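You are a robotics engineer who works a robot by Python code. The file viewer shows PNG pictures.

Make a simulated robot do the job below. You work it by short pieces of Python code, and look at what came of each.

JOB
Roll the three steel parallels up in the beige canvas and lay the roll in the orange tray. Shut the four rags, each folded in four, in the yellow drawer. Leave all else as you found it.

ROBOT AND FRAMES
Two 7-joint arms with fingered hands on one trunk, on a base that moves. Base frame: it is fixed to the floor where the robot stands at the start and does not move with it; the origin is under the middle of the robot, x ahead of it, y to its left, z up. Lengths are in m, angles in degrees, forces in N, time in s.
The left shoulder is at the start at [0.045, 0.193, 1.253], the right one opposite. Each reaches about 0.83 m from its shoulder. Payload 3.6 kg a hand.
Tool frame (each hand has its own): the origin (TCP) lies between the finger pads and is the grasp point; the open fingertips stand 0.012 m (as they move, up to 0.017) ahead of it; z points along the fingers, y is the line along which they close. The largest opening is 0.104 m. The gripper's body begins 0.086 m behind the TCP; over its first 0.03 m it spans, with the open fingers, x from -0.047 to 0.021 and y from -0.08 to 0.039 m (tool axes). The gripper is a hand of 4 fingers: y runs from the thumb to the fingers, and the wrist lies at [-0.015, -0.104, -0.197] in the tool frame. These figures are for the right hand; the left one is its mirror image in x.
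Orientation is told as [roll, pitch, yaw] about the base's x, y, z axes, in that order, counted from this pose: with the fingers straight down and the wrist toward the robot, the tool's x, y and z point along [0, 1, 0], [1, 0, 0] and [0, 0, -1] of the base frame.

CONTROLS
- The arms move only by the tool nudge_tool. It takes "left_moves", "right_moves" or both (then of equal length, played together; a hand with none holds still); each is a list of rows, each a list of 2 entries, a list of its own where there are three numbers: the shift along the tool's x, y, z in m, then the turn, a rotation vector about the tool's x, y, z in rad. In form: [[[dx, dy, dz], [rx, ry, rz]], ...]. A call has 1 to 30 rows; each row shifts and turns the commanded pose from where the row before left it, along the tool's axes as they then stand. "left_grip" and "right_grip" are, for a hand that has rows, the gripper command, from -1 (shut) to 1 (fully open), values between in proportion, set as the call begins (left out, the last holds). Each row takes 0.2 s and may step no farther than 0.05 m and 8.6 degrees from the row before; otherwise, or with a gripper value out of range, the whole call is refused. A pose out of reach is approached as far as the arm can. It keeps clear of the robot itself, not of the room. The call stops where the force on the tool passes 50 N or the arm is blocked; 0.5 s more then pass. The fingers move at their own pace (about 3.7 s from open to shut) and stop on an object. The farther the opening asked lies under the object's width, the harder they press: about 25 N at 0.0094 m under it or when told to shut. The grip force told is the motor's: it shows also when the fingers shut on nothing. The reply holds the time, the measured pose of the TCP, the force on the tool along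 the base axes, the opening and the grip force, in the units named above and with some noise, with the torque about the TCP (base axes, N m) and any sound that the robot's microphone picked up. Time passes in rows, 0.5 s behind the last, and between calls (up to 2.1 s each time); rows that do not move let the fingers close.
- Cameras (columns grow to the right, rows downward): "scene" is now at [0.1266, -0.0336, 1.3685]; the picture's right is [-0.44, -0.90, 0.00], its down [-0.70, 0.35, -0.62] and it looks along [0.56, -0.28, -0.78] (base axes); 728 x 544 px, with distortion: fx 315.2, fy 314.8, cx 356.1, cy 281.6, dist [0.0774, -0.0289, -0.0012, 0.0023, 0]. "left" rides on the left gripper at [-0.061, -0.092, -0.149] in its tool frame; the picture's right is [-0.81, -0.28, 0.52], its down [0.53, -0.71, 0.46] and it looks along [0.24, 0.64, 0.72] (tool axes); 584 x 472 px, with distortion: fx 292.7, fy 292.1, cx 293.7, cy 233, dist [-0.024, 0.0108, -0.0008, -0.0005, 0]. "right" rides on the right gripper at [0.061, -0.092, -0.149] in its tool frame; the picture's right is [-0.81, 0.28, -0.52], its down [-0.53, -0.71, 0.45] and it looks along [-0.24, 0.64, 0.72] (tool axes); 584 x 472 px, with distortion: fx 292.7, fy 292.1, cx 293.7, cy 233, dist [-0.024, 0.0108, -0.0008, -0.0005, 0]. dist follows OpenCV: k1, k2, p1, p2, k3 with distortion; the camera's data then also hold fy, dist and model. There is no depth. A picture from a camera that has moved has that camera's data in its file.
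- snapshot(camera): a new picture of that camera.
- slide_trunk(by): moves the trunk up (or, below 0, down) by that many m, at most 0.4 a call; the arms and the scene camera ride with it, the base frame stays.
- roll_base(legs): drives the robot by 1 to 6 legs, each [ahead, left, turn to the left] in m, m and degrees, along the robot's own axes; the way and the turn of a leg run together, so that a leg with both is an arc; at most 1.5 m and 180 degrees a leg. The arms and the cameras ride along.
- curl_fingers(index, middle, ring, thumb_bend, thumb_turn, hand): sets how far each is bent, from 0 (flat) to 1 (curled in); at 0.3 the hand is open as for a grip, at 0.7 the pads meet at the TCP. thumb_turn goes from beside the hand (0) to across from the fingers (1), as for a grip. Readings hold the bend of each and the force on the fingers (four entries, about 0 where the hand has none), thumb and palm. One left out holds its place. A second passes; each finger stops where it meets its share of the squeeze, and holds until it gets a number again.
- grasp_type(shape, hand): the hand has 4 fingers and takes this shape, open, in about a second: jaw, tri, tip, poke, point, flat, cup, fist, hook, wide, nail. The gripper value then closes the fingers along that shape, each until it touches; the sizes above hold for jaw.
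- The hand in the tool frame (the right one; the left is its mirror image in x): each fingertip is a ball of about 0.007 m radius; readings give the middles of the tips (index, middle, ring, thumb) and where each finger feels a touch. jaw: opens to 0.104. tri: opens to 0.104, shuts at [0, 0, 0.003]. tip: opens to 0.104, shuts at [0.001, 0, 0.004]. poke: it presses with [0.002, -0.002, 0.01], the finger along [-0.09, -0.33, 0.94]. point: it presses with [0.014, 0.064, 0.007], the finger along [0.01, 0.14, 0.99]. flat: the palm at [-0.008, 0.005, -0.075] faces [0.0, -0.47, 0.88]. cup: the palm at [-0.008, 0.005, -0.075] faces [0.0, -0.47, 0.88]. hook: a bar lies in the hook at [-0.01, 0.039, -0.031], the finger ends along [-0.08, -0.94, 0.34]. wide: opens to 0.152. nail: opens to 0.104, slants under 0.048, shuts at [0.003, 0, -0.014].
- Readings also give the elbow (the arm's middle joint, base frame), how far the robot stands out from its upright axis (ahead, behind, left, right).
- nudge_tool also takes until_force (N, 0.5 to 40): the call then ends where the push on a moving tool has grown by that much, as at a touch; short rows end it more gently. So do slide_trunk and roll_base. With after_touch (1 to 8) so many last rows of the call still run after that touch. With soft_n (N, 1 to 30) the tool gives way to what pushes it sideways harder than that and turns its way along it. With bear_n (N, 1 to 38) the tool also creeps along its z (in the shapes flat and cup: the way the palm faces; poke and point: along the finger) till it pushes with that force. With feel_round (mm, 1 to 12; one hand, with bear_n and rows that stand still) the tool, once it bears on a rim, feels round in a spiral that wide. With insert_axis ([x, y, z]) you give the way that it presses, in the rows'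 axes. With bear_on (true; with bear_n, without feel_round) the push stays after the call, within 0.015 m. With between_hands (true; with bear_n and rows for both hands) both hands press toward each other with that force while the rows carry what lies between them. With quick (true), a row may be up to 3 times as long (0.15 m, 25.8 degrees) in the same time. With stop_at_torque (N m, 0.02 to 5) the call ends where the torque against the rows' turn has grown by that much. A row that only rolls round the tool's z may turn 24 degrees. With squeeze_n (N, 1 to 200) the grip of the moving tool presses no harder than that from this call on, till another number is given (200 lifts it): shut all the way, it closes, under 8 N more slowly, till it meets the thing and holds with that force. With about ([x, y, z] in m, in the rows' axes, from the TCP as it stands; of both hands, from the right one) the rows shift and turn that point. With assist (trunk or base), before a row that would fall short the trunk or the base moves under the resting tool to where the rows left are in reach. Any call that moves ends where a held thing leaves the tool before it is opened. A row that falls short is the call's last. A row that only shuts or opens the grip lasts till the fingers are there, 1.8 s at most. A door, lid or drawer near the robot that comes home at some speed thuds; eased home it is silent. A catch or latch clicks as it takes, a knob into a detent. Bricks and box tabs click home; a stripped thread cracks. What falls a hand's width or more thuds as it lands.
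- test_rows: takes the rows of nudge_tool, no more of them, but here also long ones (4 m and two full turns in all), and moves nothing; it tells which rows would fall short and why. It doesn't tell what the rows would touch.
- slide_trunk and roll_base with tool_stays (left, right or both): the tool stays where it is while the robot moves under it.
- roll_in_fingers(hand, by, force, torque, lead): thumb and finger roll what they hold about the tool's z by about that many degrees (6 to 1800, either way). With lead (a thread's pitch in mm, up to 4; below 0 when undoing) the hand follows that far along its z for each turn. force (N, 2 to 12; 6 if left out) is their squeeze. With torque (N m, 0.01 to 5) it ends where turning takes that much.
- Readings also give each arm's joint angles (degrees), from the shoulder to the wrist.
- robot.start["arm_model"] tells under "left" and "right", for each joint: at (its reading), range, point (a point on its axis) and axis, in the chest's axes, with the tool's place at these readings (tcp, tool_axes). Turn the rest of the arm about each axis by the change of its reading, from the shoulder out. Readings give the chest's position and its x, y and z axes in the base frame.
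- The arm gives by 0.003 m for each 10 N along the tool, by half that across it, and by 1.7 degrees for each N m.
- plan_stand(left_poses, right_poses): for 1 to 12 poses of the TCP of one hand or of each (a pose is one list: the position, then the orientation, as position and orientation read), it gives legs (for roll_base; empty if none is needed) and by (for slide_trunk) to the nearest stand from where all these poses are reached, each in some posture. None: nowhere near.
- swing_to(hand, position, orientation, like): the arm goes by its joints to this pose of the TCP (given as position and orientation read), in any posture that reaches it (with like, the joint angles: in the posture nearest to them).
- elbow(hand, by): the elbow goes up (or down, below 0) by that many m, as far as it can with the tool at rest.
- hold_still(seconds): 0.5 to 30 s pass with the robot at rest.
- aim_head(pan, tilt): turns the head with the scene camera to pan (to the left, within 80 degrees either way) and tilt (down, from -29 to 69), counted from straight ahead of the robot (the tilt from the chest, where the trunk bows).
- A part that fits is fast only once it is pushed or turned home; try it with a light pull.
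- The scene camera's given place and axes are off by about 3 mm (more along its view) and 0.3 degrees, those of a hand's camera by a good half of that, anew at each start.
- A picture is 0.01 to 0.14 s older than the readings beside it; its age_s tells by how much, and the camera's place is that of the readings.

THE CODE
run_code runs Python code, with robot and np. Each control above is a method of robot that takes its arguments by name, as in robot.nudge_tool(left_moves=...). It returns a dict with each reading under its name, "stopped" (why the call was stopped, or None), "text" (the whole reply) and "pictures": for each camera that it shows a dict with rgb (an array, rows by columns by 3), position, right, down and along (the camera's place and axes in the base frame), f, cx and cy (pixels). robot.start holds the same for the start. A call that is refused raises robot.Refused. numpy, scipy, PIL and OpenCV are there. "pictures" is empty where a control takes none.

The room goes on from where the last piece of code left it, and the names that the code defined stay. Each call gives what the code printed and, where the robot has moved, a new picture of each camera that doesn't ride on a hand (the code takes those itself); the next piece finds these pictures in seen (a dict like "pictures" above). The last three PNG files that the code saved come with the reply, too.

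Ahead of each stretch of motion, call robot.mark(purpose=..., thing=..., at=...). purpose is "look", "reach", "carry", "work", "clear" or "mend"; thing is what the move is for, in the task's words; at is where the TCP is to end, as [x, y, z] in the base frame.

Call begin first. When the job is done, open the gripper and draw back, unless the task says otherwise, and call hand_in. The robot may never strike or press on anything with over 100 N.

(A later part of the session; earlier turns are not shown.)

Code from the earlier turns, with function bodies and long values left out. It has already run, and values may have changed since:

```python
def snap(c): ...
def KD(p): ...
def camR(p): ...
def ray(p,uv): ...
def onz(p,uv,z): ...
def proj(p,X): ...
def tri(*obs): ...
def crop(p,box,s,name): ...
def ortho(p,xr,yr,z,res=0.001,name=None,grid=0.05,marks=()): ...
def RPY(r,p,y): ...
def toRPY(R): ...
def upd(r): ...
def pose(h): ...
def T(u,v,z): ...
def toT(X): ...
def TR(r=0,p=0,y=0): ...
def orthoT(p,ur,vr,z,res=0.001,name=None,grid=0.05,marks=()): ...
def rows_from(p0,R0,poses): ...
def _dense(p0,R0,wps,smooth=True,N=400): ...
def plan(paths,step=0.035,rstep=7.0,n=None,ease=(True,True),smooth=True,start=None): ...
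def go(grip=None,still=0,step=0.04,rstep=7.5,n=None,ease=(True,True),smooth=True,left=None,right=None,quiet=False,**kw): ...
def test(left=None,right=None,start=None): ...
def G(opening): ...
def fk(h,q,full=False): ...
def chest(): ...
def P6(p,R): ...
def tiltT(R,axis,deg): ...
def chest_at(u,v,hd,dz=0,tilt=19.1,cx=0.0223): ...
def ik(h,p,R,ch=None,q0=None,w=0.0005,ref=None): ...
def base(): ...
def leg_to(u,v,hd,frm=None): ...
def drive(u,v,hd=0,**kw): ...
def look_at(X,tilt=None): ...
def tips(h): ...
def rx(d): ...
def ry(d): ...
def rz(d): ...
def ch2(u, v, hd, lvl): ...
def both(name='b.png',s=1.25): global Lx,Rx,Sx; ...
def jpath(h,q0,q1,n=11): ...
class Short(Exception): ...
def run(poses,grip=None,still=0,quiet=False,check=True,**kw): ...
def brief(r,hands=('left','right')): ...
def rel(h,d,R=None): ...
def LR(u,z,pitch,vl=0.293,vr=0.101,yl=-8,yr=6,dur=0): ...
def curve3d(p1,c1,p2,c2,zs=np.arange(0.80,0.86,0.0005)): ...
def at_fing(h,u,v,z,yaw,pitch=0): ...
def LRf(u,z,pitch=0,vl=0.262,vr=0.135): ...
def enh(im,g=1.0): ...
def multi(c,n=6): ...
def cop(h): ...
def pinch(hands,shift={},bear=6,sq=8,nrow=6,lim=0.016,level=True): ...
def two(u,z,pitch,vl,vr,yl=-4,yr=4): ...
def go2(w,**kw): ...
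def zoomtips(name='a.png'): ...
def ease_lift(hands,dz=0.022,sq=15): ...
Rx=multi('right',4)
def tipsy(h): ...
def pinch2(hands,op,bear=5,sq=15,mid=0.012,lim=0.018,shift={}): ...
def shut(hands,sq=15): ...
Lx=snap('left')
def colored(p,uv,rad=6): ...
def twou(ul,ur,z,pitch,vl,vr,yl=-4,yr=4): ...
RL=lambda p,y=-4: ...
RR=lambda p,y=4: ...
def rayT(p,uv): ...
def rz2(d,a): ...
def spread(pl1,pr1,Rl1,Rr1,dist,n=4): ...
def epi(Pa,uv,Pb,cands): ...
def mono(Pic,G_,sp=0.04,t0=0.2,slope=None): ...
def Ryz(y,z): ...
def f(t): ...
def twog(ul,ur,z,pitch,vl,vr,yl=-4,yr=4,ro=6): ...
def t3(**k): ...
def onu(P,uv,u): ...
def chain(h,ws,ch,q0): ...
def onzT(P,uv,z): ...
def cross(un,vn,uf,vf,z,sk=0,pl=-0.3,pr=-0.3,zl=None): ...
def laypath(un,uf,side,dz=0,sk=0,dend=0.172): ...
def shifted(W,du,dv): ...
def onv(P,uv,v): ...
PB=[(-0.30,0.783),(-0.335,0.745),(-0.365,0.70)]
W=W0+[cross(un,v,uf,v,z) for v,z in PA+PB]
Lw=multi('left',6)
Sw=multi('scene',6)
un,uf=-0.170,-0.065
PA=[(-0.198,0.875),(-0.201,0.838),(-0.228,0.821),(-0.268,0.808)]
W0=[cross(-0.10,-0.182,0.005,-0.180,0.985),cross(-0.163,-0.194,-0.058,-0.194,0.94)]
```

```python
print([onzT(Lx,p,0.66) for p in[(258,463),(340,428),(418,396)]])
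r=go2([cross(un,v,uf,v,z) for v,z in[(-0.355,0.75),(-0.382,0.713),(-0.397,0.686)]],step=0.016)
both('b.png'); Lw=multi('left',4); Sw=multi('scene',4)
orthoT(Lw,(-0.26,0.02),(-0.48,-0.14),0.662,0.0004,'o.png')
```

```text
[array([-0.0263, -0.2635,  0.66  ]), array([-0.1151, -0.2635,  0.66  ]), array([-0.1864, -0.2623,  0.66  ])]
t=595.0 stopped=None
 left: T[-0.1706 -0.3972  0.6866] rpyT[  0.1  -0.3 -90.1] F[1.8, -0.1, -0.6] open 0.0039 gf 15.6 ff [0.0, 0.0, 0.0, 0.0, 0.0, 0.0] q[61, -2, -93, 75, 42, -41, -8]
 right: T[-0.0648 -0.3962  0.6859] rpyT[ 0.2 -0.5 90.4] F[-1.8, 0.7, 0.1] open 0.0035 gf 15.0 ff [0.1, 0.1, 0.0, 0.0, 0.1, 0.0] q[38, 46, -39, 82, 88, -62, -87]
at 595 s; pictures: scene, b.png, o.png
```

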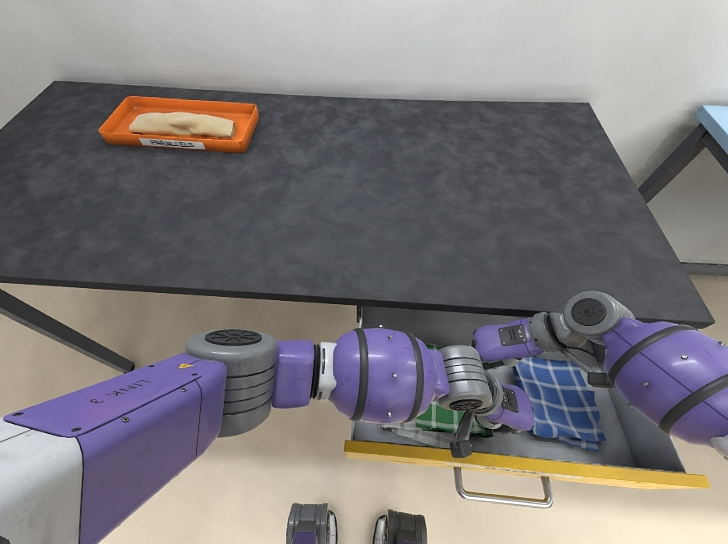

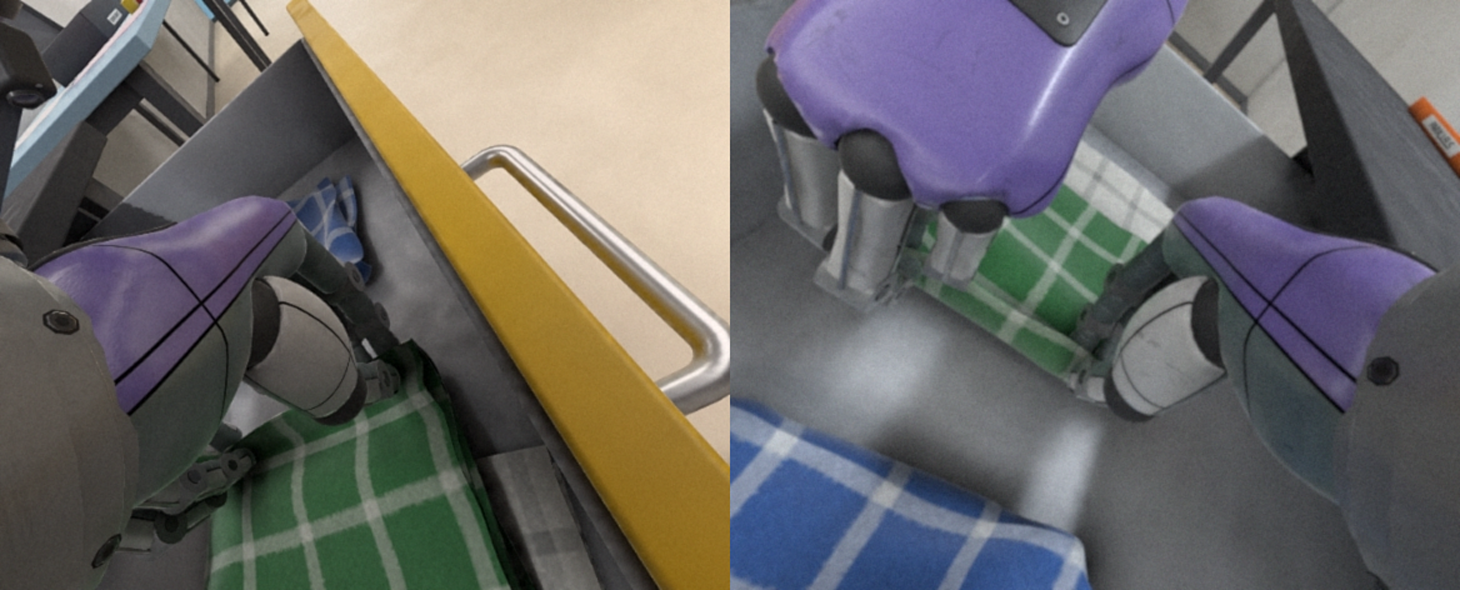

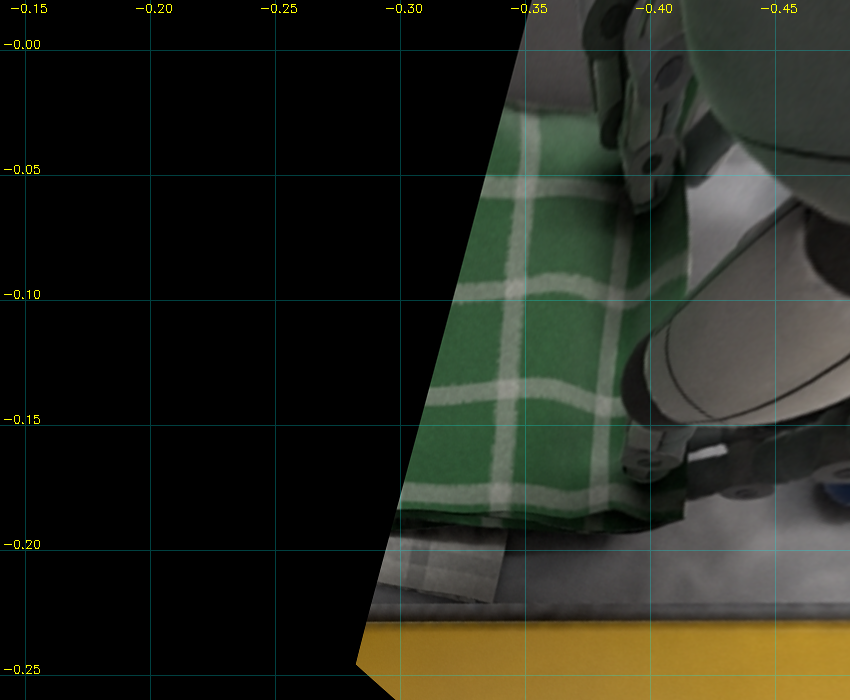

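```python
robot.mark(purpose='clear',thing='green rag',at=[float(x) for x in T(-0.15,-0.15,0.88)])
r=go2([cross(un,-0.403,uf,-0.403,0.688)],n=4,grip=G(0.028))
r=go2([cross(un,-0.418,uf,-0.418,0.712),cross(un,-0.421,uf,-0.421,0.775)],step=0.025)
both('b.png')
```

```text
t=596.2 stopped=None
 left: T[-0.1695 -0.4033  0.6876] rpyT[ -0.4  -0.3 -90.1] F[0.4, 0.4, -0.7] open 0.0298 gf 0.0 ff [0.0, 0.0, 0.1, 0.0, 0.1, 0.1] q[61, -4, -93, 74, 44, -41, -9]
 right: T[-0.0647 -0.4029  0.6873] rpyT[ 0.2 -0.4 89.9] F[0.1, 0.2, 0.0] open 0.0281 gf 0.1 ff [0.1, 0.1, 0.0, 0.1, 0.0, 0.0] q[38, 47, -38, 82, 89, -62, -87]
t=597.7 stopped=None
 left: T[-0.1705 -0.4205  0.7755] rpyT[  0.1  -0.3 -90. ] F[0.2, 0.5, -0.6] open 0.0298 gf 0.0 ff [0.1, 0.0, 0.0, 0.1, 0.0, 0.0] q[66, -4, -88, 87, 42, -55, 0]
 right: T[-0.066  -0.4215  0.7753] rpyT[-0.3 -0.4 89.9] F[0.2, 0.2, -0.1] open 0.0281 gf 0.1 ff [0.0, 0.0, 0.0, 0.0, 0.0, 0.0] q[37, 58, -33, 97, 94, -66, -78]
at 598 s; pictures: scene, b.png
```

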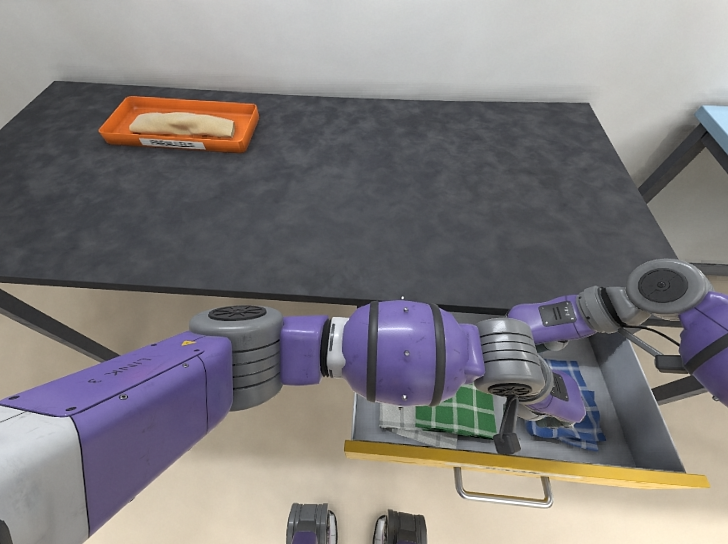

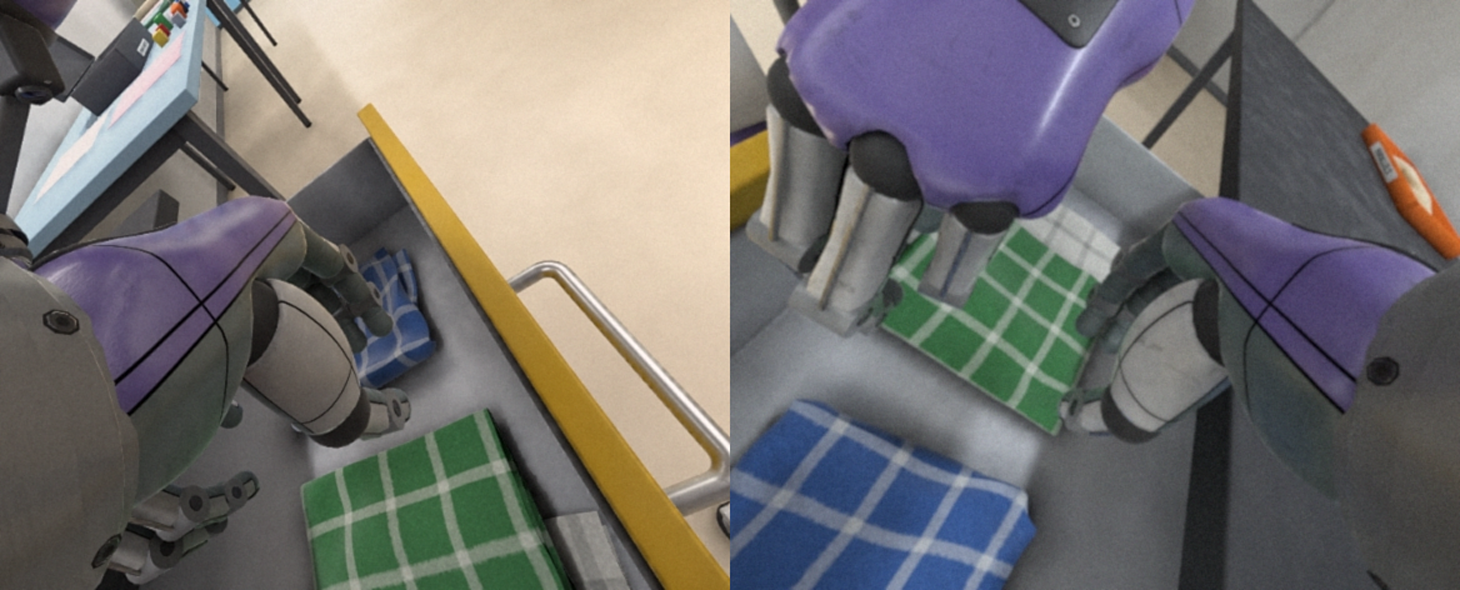

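```python
Lw=multi('left',10); Rw=multi('right',10); Sw=multi('scene',10)
crop(Lw,(260,185,370,320),8,'c1.png'); crop(Rw,(0,300,270,472),4,'c2.png'); crop(Sw,(510,400,620,465),9,'c3.png')
```

```text
at 598 s; pictures: c1.png, c2.png, c3.png
```

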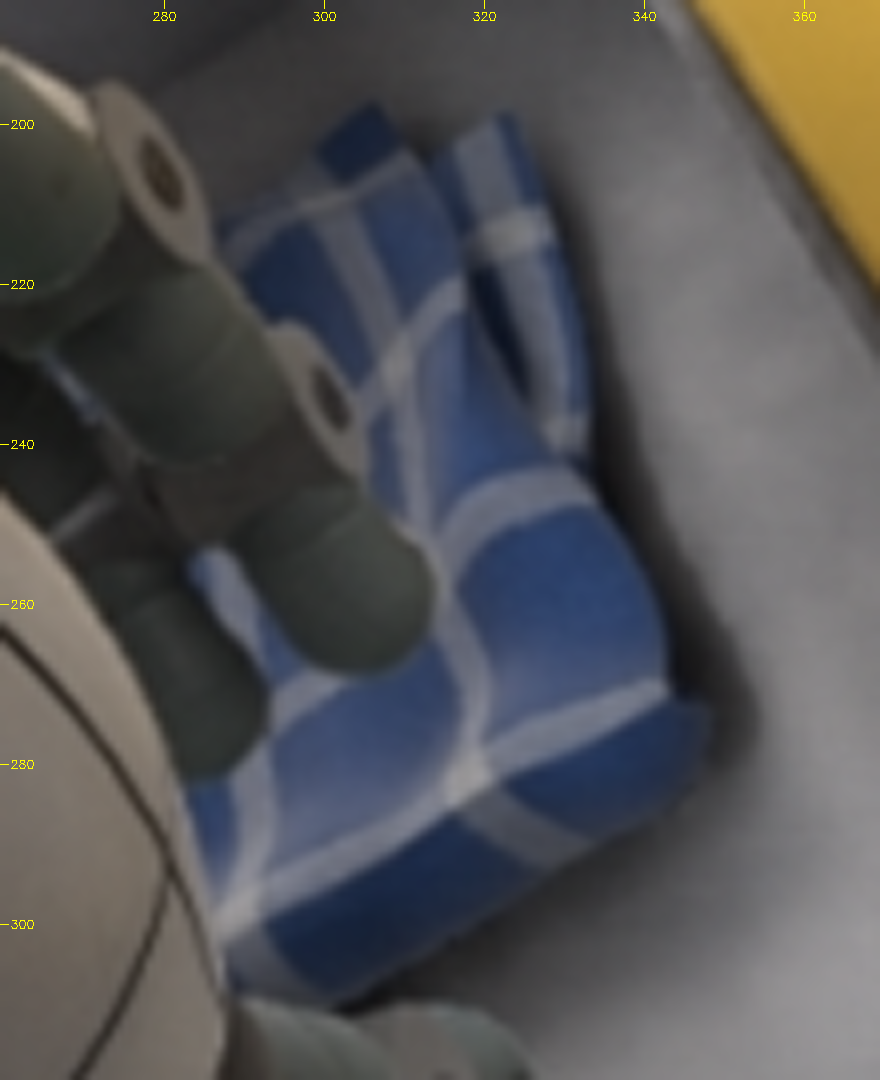

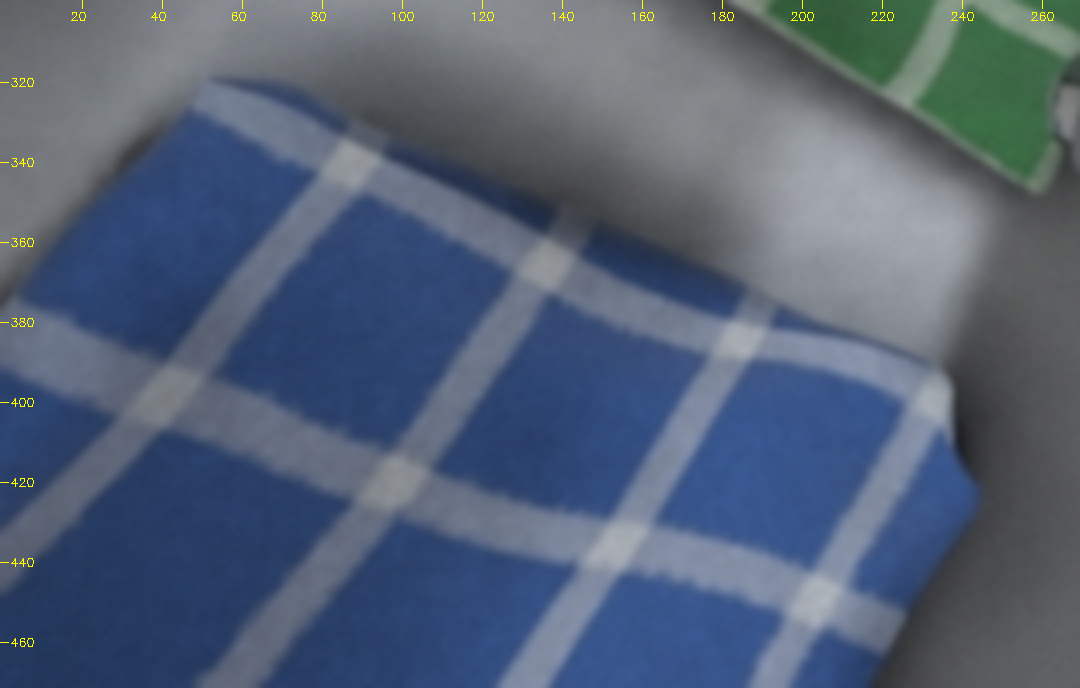

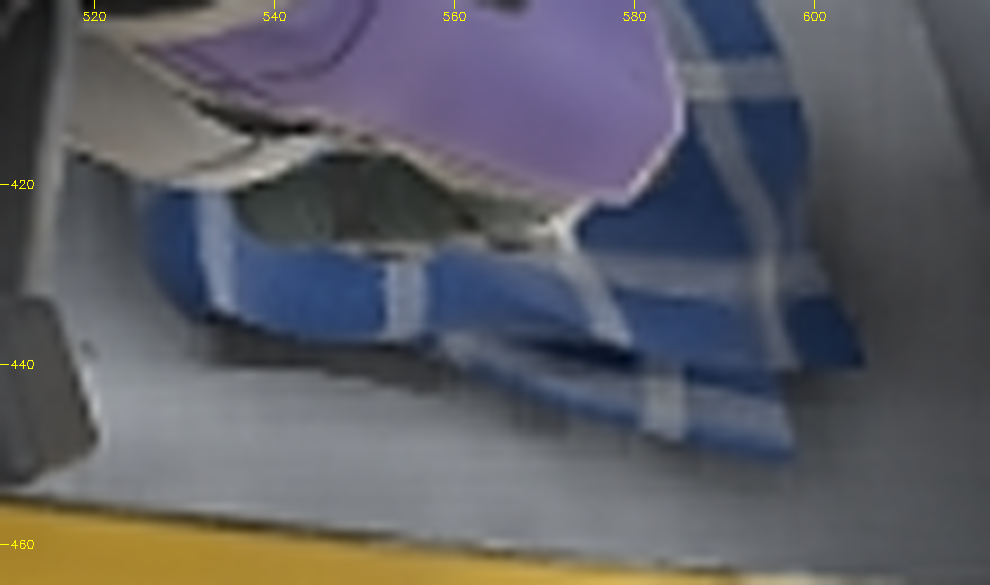

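```python
print(t3(L=(318,282),R=(87,340)),t3(L=(288.5,300),R=(136,365)),t3(L=(342,270),R=(50,323)))
print(t3(L=(315.5,255),R=(42,398)),t3(L=(292,273),R=(98,421)))
for p,z in[((185,385),0.667),((233,399),0.676),((154,436),0.654),((204,450),0.657),((244,423),0.676),((190,374),0.655)]: print(p,onzT(Rw,p,z))
print([onzT(Lw,p,0.652) for p in[(332,291),(303,309),(348,274)]])
W=[cross(-0.156,-0.47,-0.058,-0.465,0.74),cross(-0.154,-0.489,-0.058,-0.483,0.70),cross(-0.154,-0.489,-0.058,-0.483,0.664),cross(-0.154,-0.50,-0.058,-0.50,0.75),cross(-0.154,-0.52,-0.058,-0.52,0.83),cross(-0.158,-0.45,-0.062,-0.45,0.81),cross(-0.158,-0.27,-0.062,-0.27,0.70)]
test(left=[a for a,b in W],right=[b for a,b in W])
```

```text
(array([-0.1536, -0.477 ,  0.6779]), [0.0001, 0.0001]) (array([-0.1166, -0.4779,  0.6762]), [0.001, 0.001]) (array([-0.1796, -0.4767,  0.6743]), [0.0006, 0.0006])
(array([-0.1569, -0.5145,  0.666 ]), [0.0021, 0.0021]) (array([-0.1204, -0.5152,  0.6596]), [0.002, 0.002])
(185, 385) [-0.0778 -0.4758  0.667 ]
(233, 399) [-0.0404 -0.4725  0.676 ]
(154, 436) [-0.0793 -0.5109  0.654 ]
(204, 450) [-0.041 -0.508  0.657]
(244, 423) [-0.0251 -0.4843  0.676 ]
(190, 374) [-0.0757 -0.4653  0.655 ]
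[array([-0.156 , -0.4744,  0.652 ]), array([-0.1178, -0.473 ,  0.652 ]), array([-0.1795, -0.4824,  0.652 ])]
left hand would fall short: row 3 (row 3: joint 2 at its end (1 is at the shoulder); short by 0.029 m and 0.0 degrees; another posture of the arm reaches the last pose; with assist the robot looks for a place from which the rows are in reach)
at 598 s; pictures: scene
```

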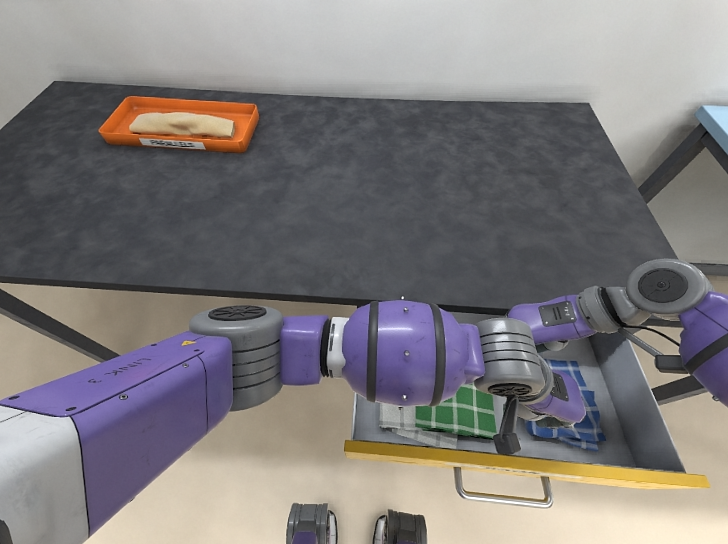

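```python
robot.mark(purpose='mend',thing='blue rag',at=[float(x) for x in T(-0.154,-0.483,0.666)])
r=upd(robot.roll_base(legs=[[0,-0.065,0]])); brief(r); print(base())
un,vn,uf,vf=-0.154,-0.484,-0.060,-0.481
r=go2([cross(un,vn,uf,vf,0.70)],grip=G(0.04),step=0.025)
both('b.png')
```

```text
t=599.2 stopped=None
 left: T[-0.1704 -0.4849  0.7748] rpyT[  0.1  -0.3 -90. ] F[0.0, 0.2, -0.7] open 0.0298 gf 0.0 ff [0.0, 0.1, 0.0, 0.0, 0.0, 0.0] q[66, -4, -88, 87, 42, -55, 0]
 right: T[-0.0657 -0.4854  0.7753] rpyT[-0.3 -0.3 89.9] F[0.0, 0.1, 0.0] open 0.0281 gf 0.0 ff [0.0, 0.0, 0.0, 0.1, 0.1, 0.0] q[37, 58, -33, 97, 93, -66, -78]
(np.float64(-0.43803039510338726), np.float64(-0.23097407422819236), 0.2400000000000002)
t=600.9 stopped=None
 left: T[-0.1542 -0.4836  0.6999] rpyT[  0.1  -0.3 -90.1] F[-0.1, 0.5, -0.8] open 0.0412 gf 0.1 ff [0.0, 0.0, 0.1, 0.1, 0.0, 0.1] q[62, -7, -90, 70, 46, -43, -11]
 right: T[-0.0595 -0.481   0.7005] rpyT[ 0.1 -0.3 89.9] F[-0.1, 0.3, -0.1] open 0.0391 gf 0.0 ff [0.0, 0.1, 0.1, 0.0, 0.0, 0.1] q[38, 49, -36, 82, 90, -65, -87]
at 601 s; pictures: scene, b.png
```

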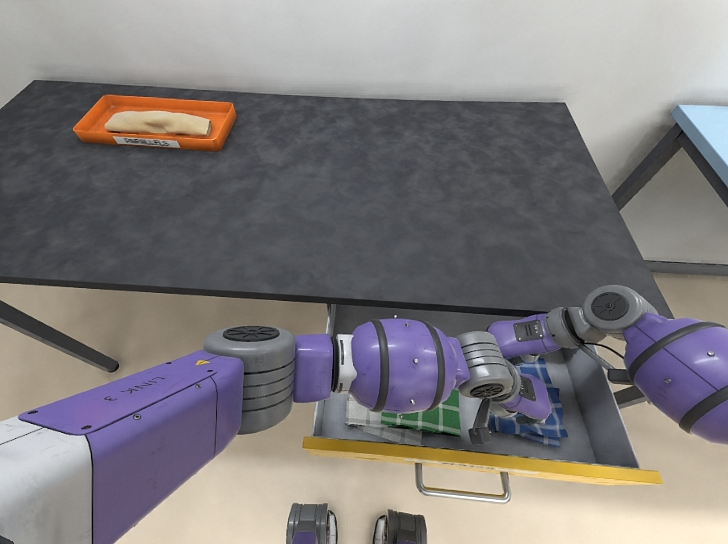

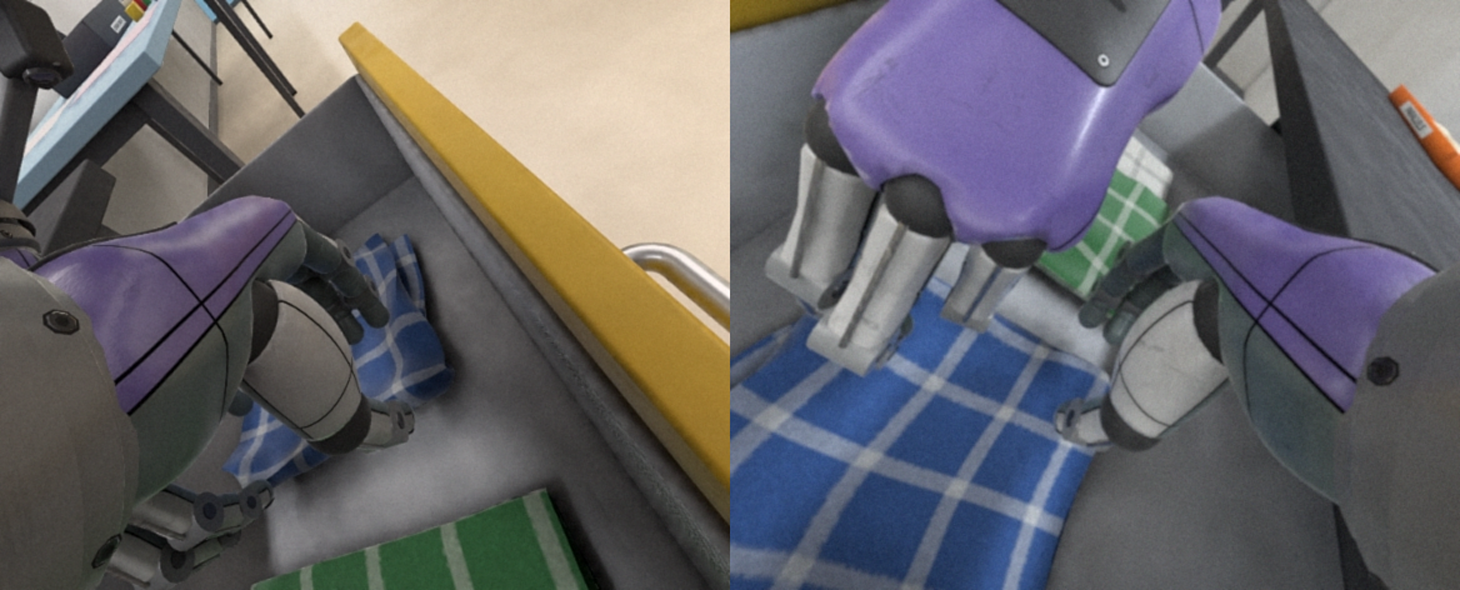

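```python
print(onzT(Lx,(319.5,307),0.677),onzT(Rx,(248,282),0.668),onzT(Rx,(164,306),0.66))
r=go2([cross(un,vn,uf,vf,0.666,zl=0.666)],step=0.015,until_force=4)
both('b.png')
```

```text
[-0.1554 -0.4781  0.677 ] [-0.0781 -0.4738  0.668 ] [-0.118  -0.5124  0.66  ]
t=603.0 stopped=stopped in row 4 (left hand): the force on the tool changed by as much as was asked; the commanded pose now lies on the row's line, as far along as the tool got
 left: T[-0.1539 -0.4846  0.6707] rpyT[  0.1  -0.5 -90. ] F[0.7, -0.1, 2.2] open 0.0396 gf 0.0 ff [0.1, 0.0, 0.0, 0.0, 0.0, 0.0] q[60, -9, -91, 63, 48, -38, -17]
 right: T[-0.0604 -0.4807  0.6684] rpyT[ 0.2 -0.2 89.9] F[-0.2, 0.0, 1.1] open 0.0395 gf 0.0 ff [0.0, 0.0, 0.0, 0.0, 0.0, 0.0] q[38, 45, -37, 75, 89, -64, -92]
at 603 s; pictures: scene, b.png
```

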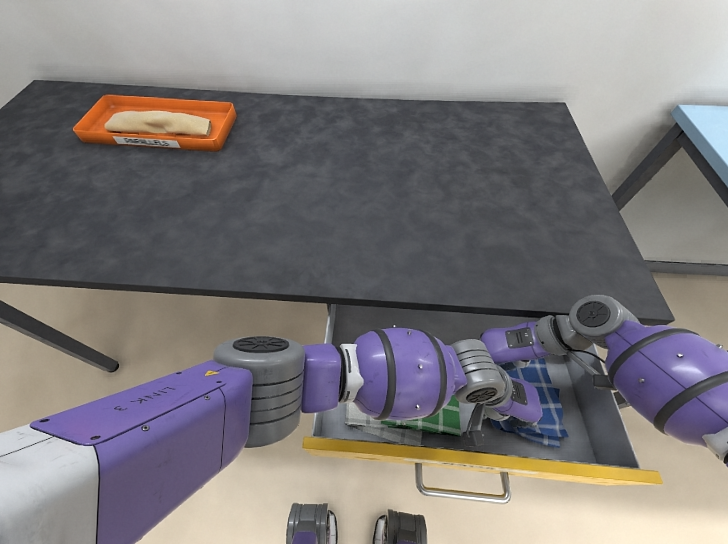

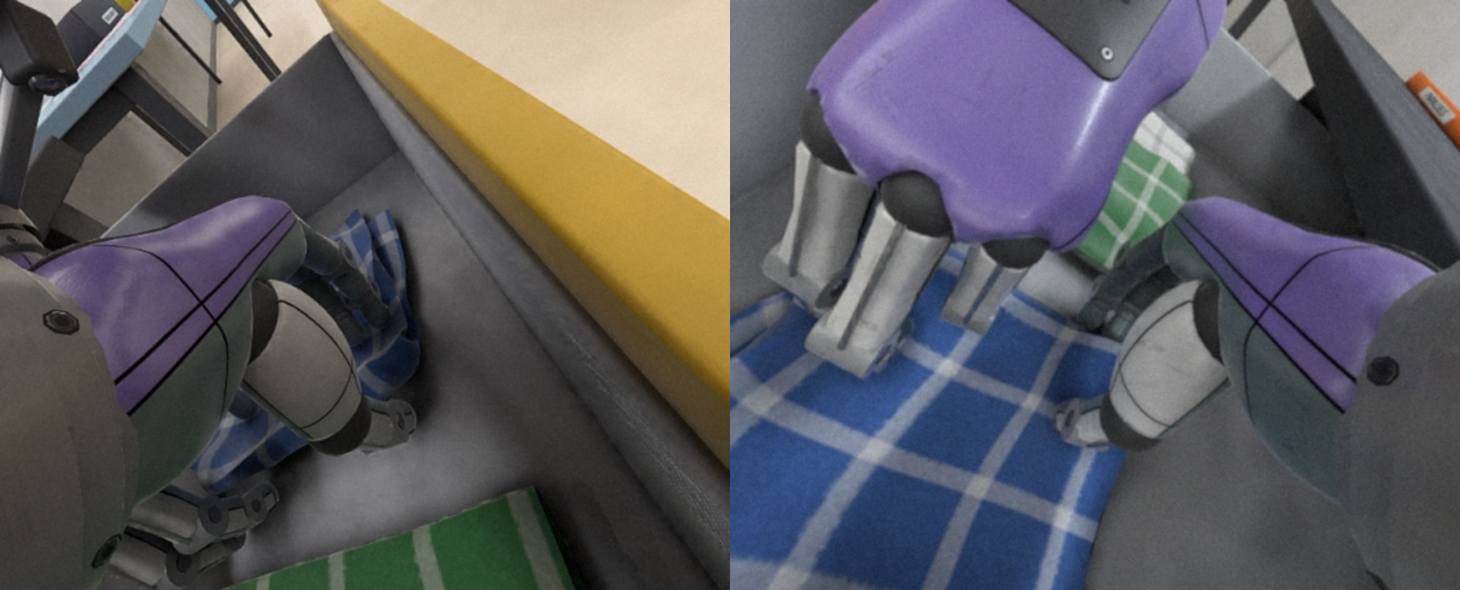

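```python
r=go2([cross(un,-0.488,uf,-0.484,0.6675,zl=0.6715)],n=5,grip=G(0.012),squeeze_n=200)
for h in('left','right'): print(h,tipsy(h))
both('b.png'); Lw=multi('left',6); Rw=multi('right',6)
crop(Lw,(130,170,380,420),4,'c1.png'); crop(Rw,(130,200,350,400),4.5,'c2.png')
```

```text
t=605.1 stopped=None
 left: T[-0.1535 -0.4873  0.6707] rpyT[  0.1  -0.3 -90.1] F[0.5, 0.5, 0.3] open 0.0084 gf 0.6 ff [0.0, 0.0, 0.1, 0.1, 0.1, 0.1] q[60, -10, -91, 62, 48, -38, -17]
 right: T[-0.0602 -0.4835  0.6677] rpyT[-0.3 -0.3 89.9] F[-0.1, 0.4, 1.0] open 0.0066 gf 0.7 ff [0.0, 0.1, 0.0, 0.0, 0.0, 0.0] q[38, 45, -37, 75, 90, -63, -93]
left [[0.0094, 0.0033], [0.0087, 0.0035], [-0.009, 0.0028]]
right [[0.0099, 0.003], [0.0074, 0.0021], [-0.0094, 0.0013]]
at 605 s; pictures: scene, b.png, c1.png, c2.png
```

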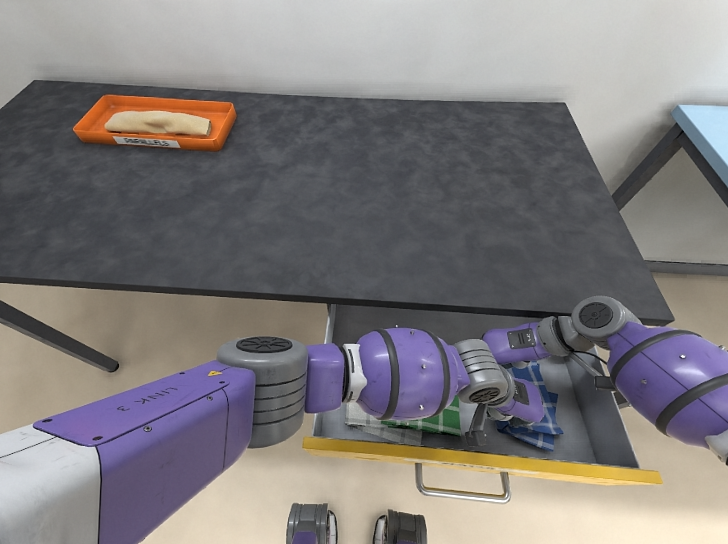

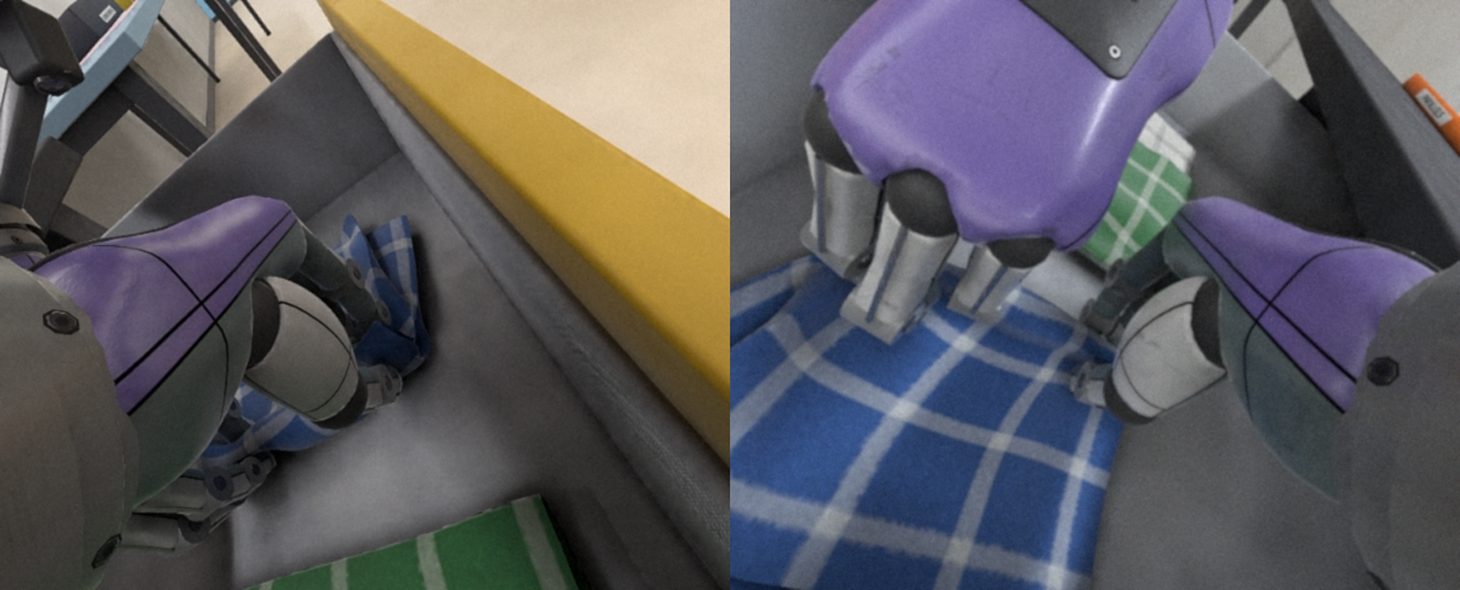

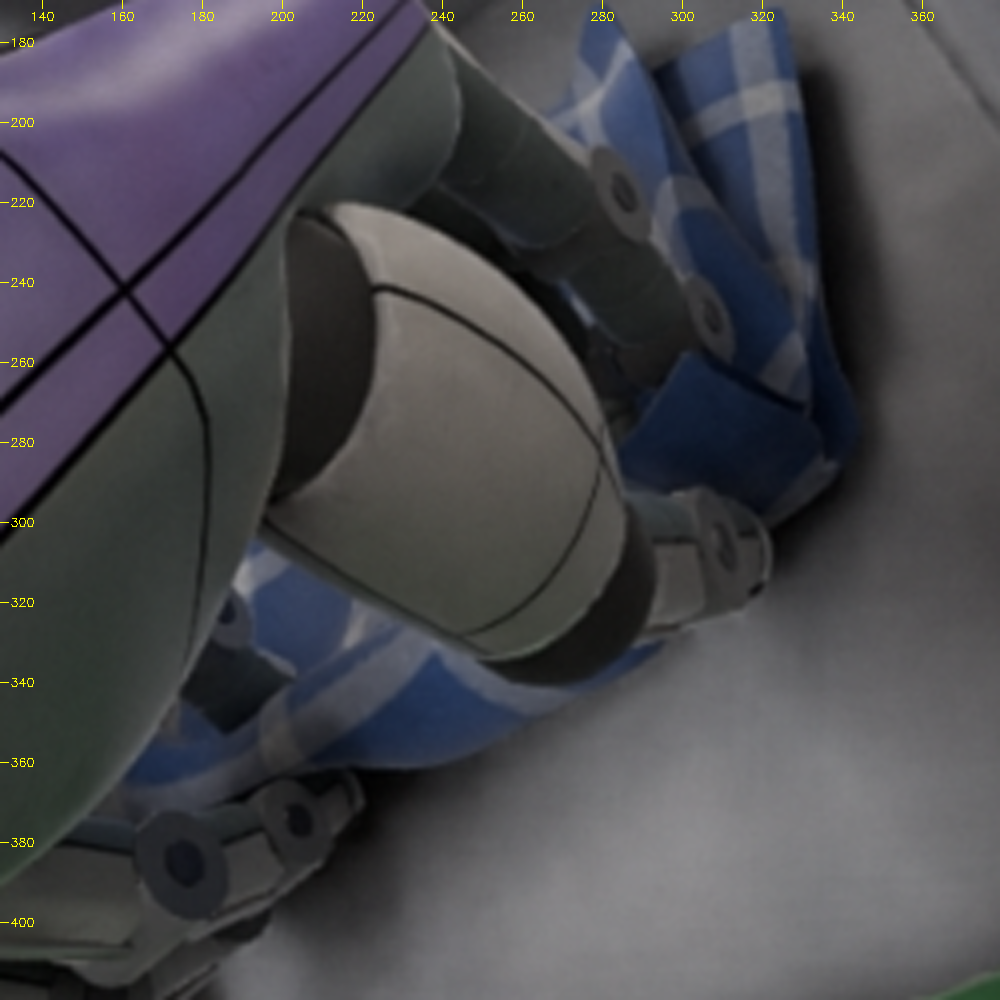

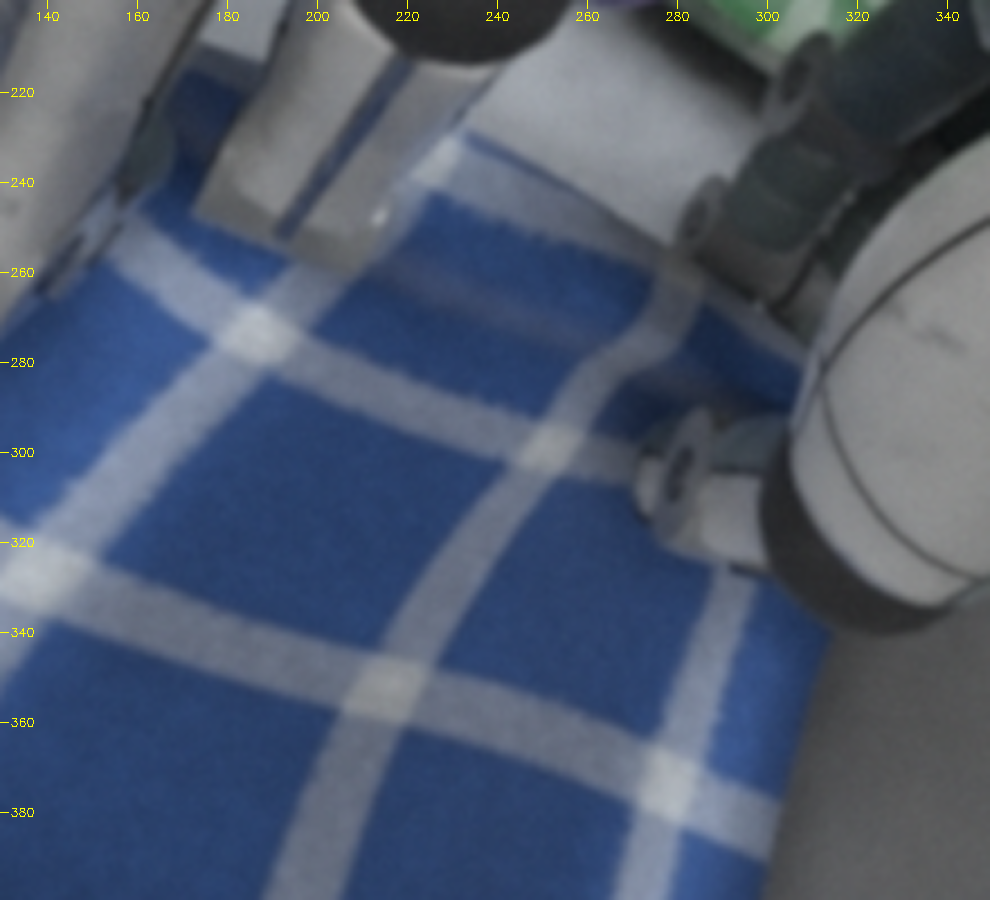

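```python
r=shut(['left','right'])
r=go2([cross(un,-0.495,uf,-0.492,0.70,zl=0.703),cross(un-0.002,-0.51,uf,-0.508,0.745,zl=0.748)],step=0.018)
both('b.png'); Lw=multi('left',6); Rw=multi('right',6); Sw=multi('scene',6)
crop(Lw,(130,170,420,440),3.5,'c1.png')
```

```text
shut left [-0.1532 -0.4873  0.6709] [1.0, 0.2, 1.3] 0.0036 15.1 [[0.0065, 0.0032], [0.0067, 0.0026], [-0.0081, 0.002]] None
shut right [-0.0604 -0.4834  0.6676] [-0.6, 0.3, 1.2] 0.002 15.2 [[0.0076, 0.0037], [0.0048, 0.0027], [-0.007, 0.0025]] None
t=608.3 stopped=None
 left: T[-0.1565 -0.5107  0.7479] rpyT[ -0.3  -0.3 -90. ] F[0.4, 0.4, -0.6] open 0.0032 gf 14.4 ff [0.0, 0.0, 0.0, 0.0, 0.0, 0.0] q[64, -10, -88, 74, 45, -50, -8]
 right: T[-0.0598 -0.5085  0.7447] rpyT[ 0.2 -0.2 90.4] F[-0.3, 0.2, -0.2] open 0.0021 gf 14.9 ff [0.0, 0.0, 0.0, 0.2, 0.0, 0.0] q[37, 55, -32, 88, 94, -68, -86]
at 608 s; pictures: scene, b.png, c1.png
```

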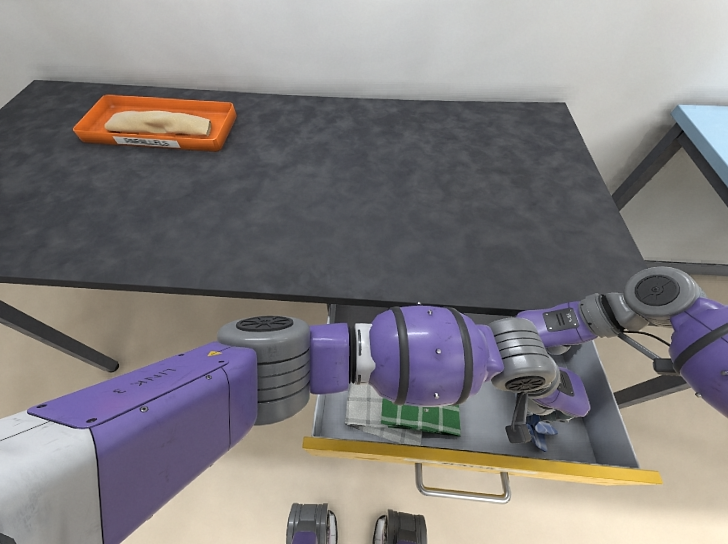

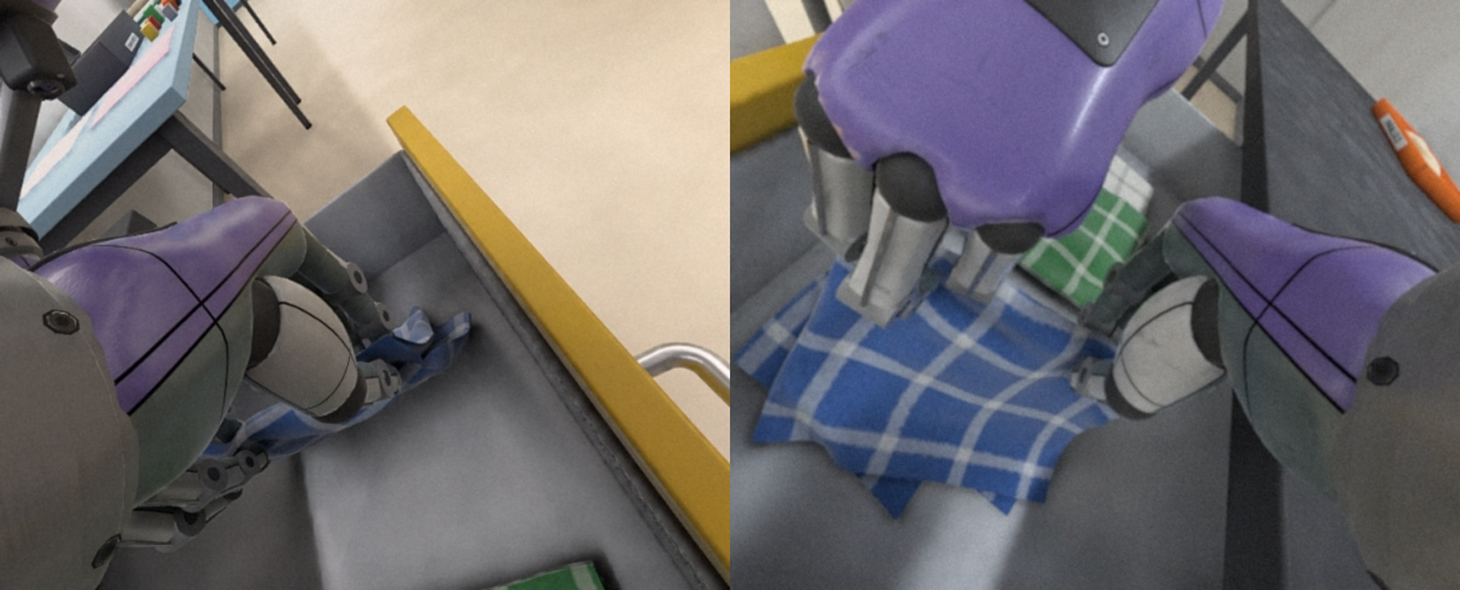

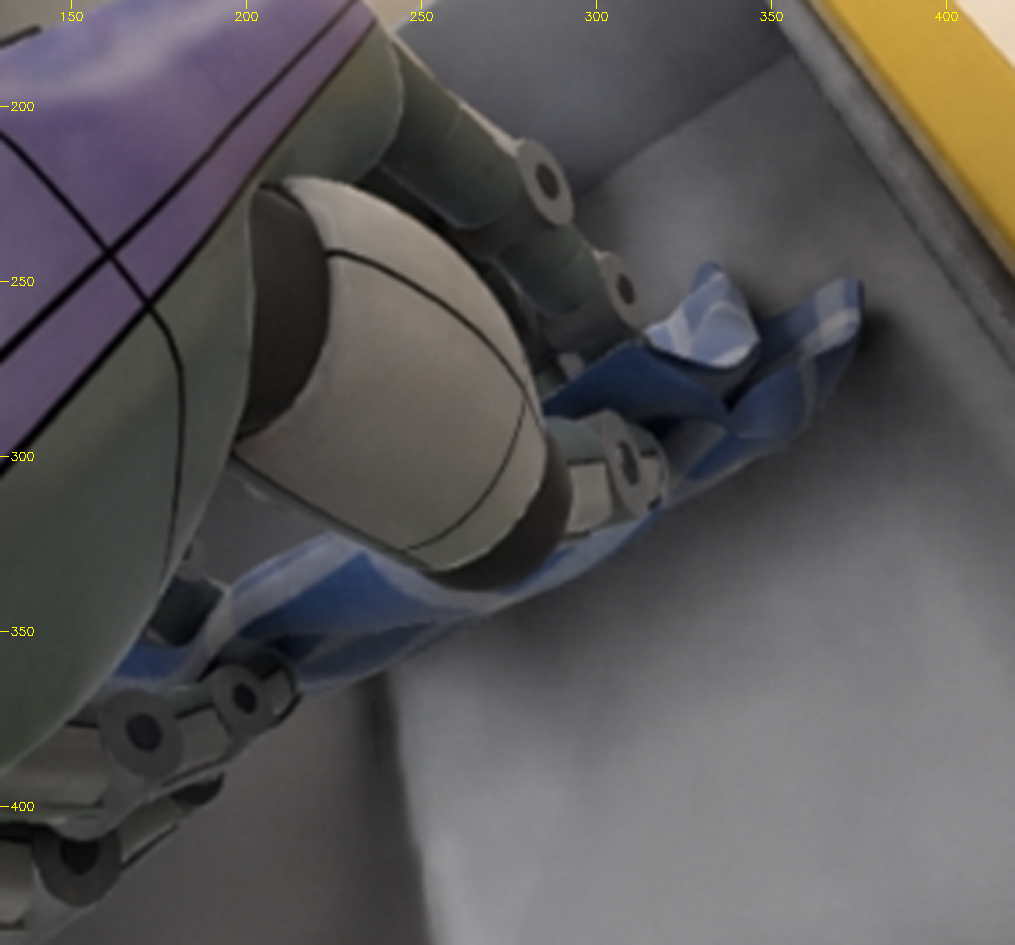

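```python
r=go2([cross(un-0.004,-0.515,uf-0.002,-0.515,0.80),cross(un-0.005,-0.51,uf-0.003,-0.51,0.845)],step=0.02)
both('b.png'); Lw=multi('left',6); Rw=multi('right',6); Sw=multi('scene',6)
crop(Lw,(150,230,460,460),3.3,'c1.png'); crop(Rw,(20,200,340,460),3.3,'c2.png')
```

```text
t=610.1 stopped=None
 left: T[-0.1586 -0.5096  0.8443] rpyT[ -0.4  -0.3 -90. ] F[0.2, 0.2, -0.9] open 0.0032 gf 15.3 ff [0.1, 0.0, 0.1, 0.0, 0.0, 0.1] q[74, -9, -86, 89, 48, -60, 4]
 right: T[-0.0637 -0.511   0.8449] rpyT[ 0.1 -0.6 89.8] F[0.0, 0.0, -0.2] open 0.0021 gf 14.3 ff [0.0, 0.1, 0.0, 0.1, 0.0, 0.0] q[37, 65, -26, 102, 100, -72, -75]
at 611 s; pictures: scene, b.png, c1.png, c2.png
```

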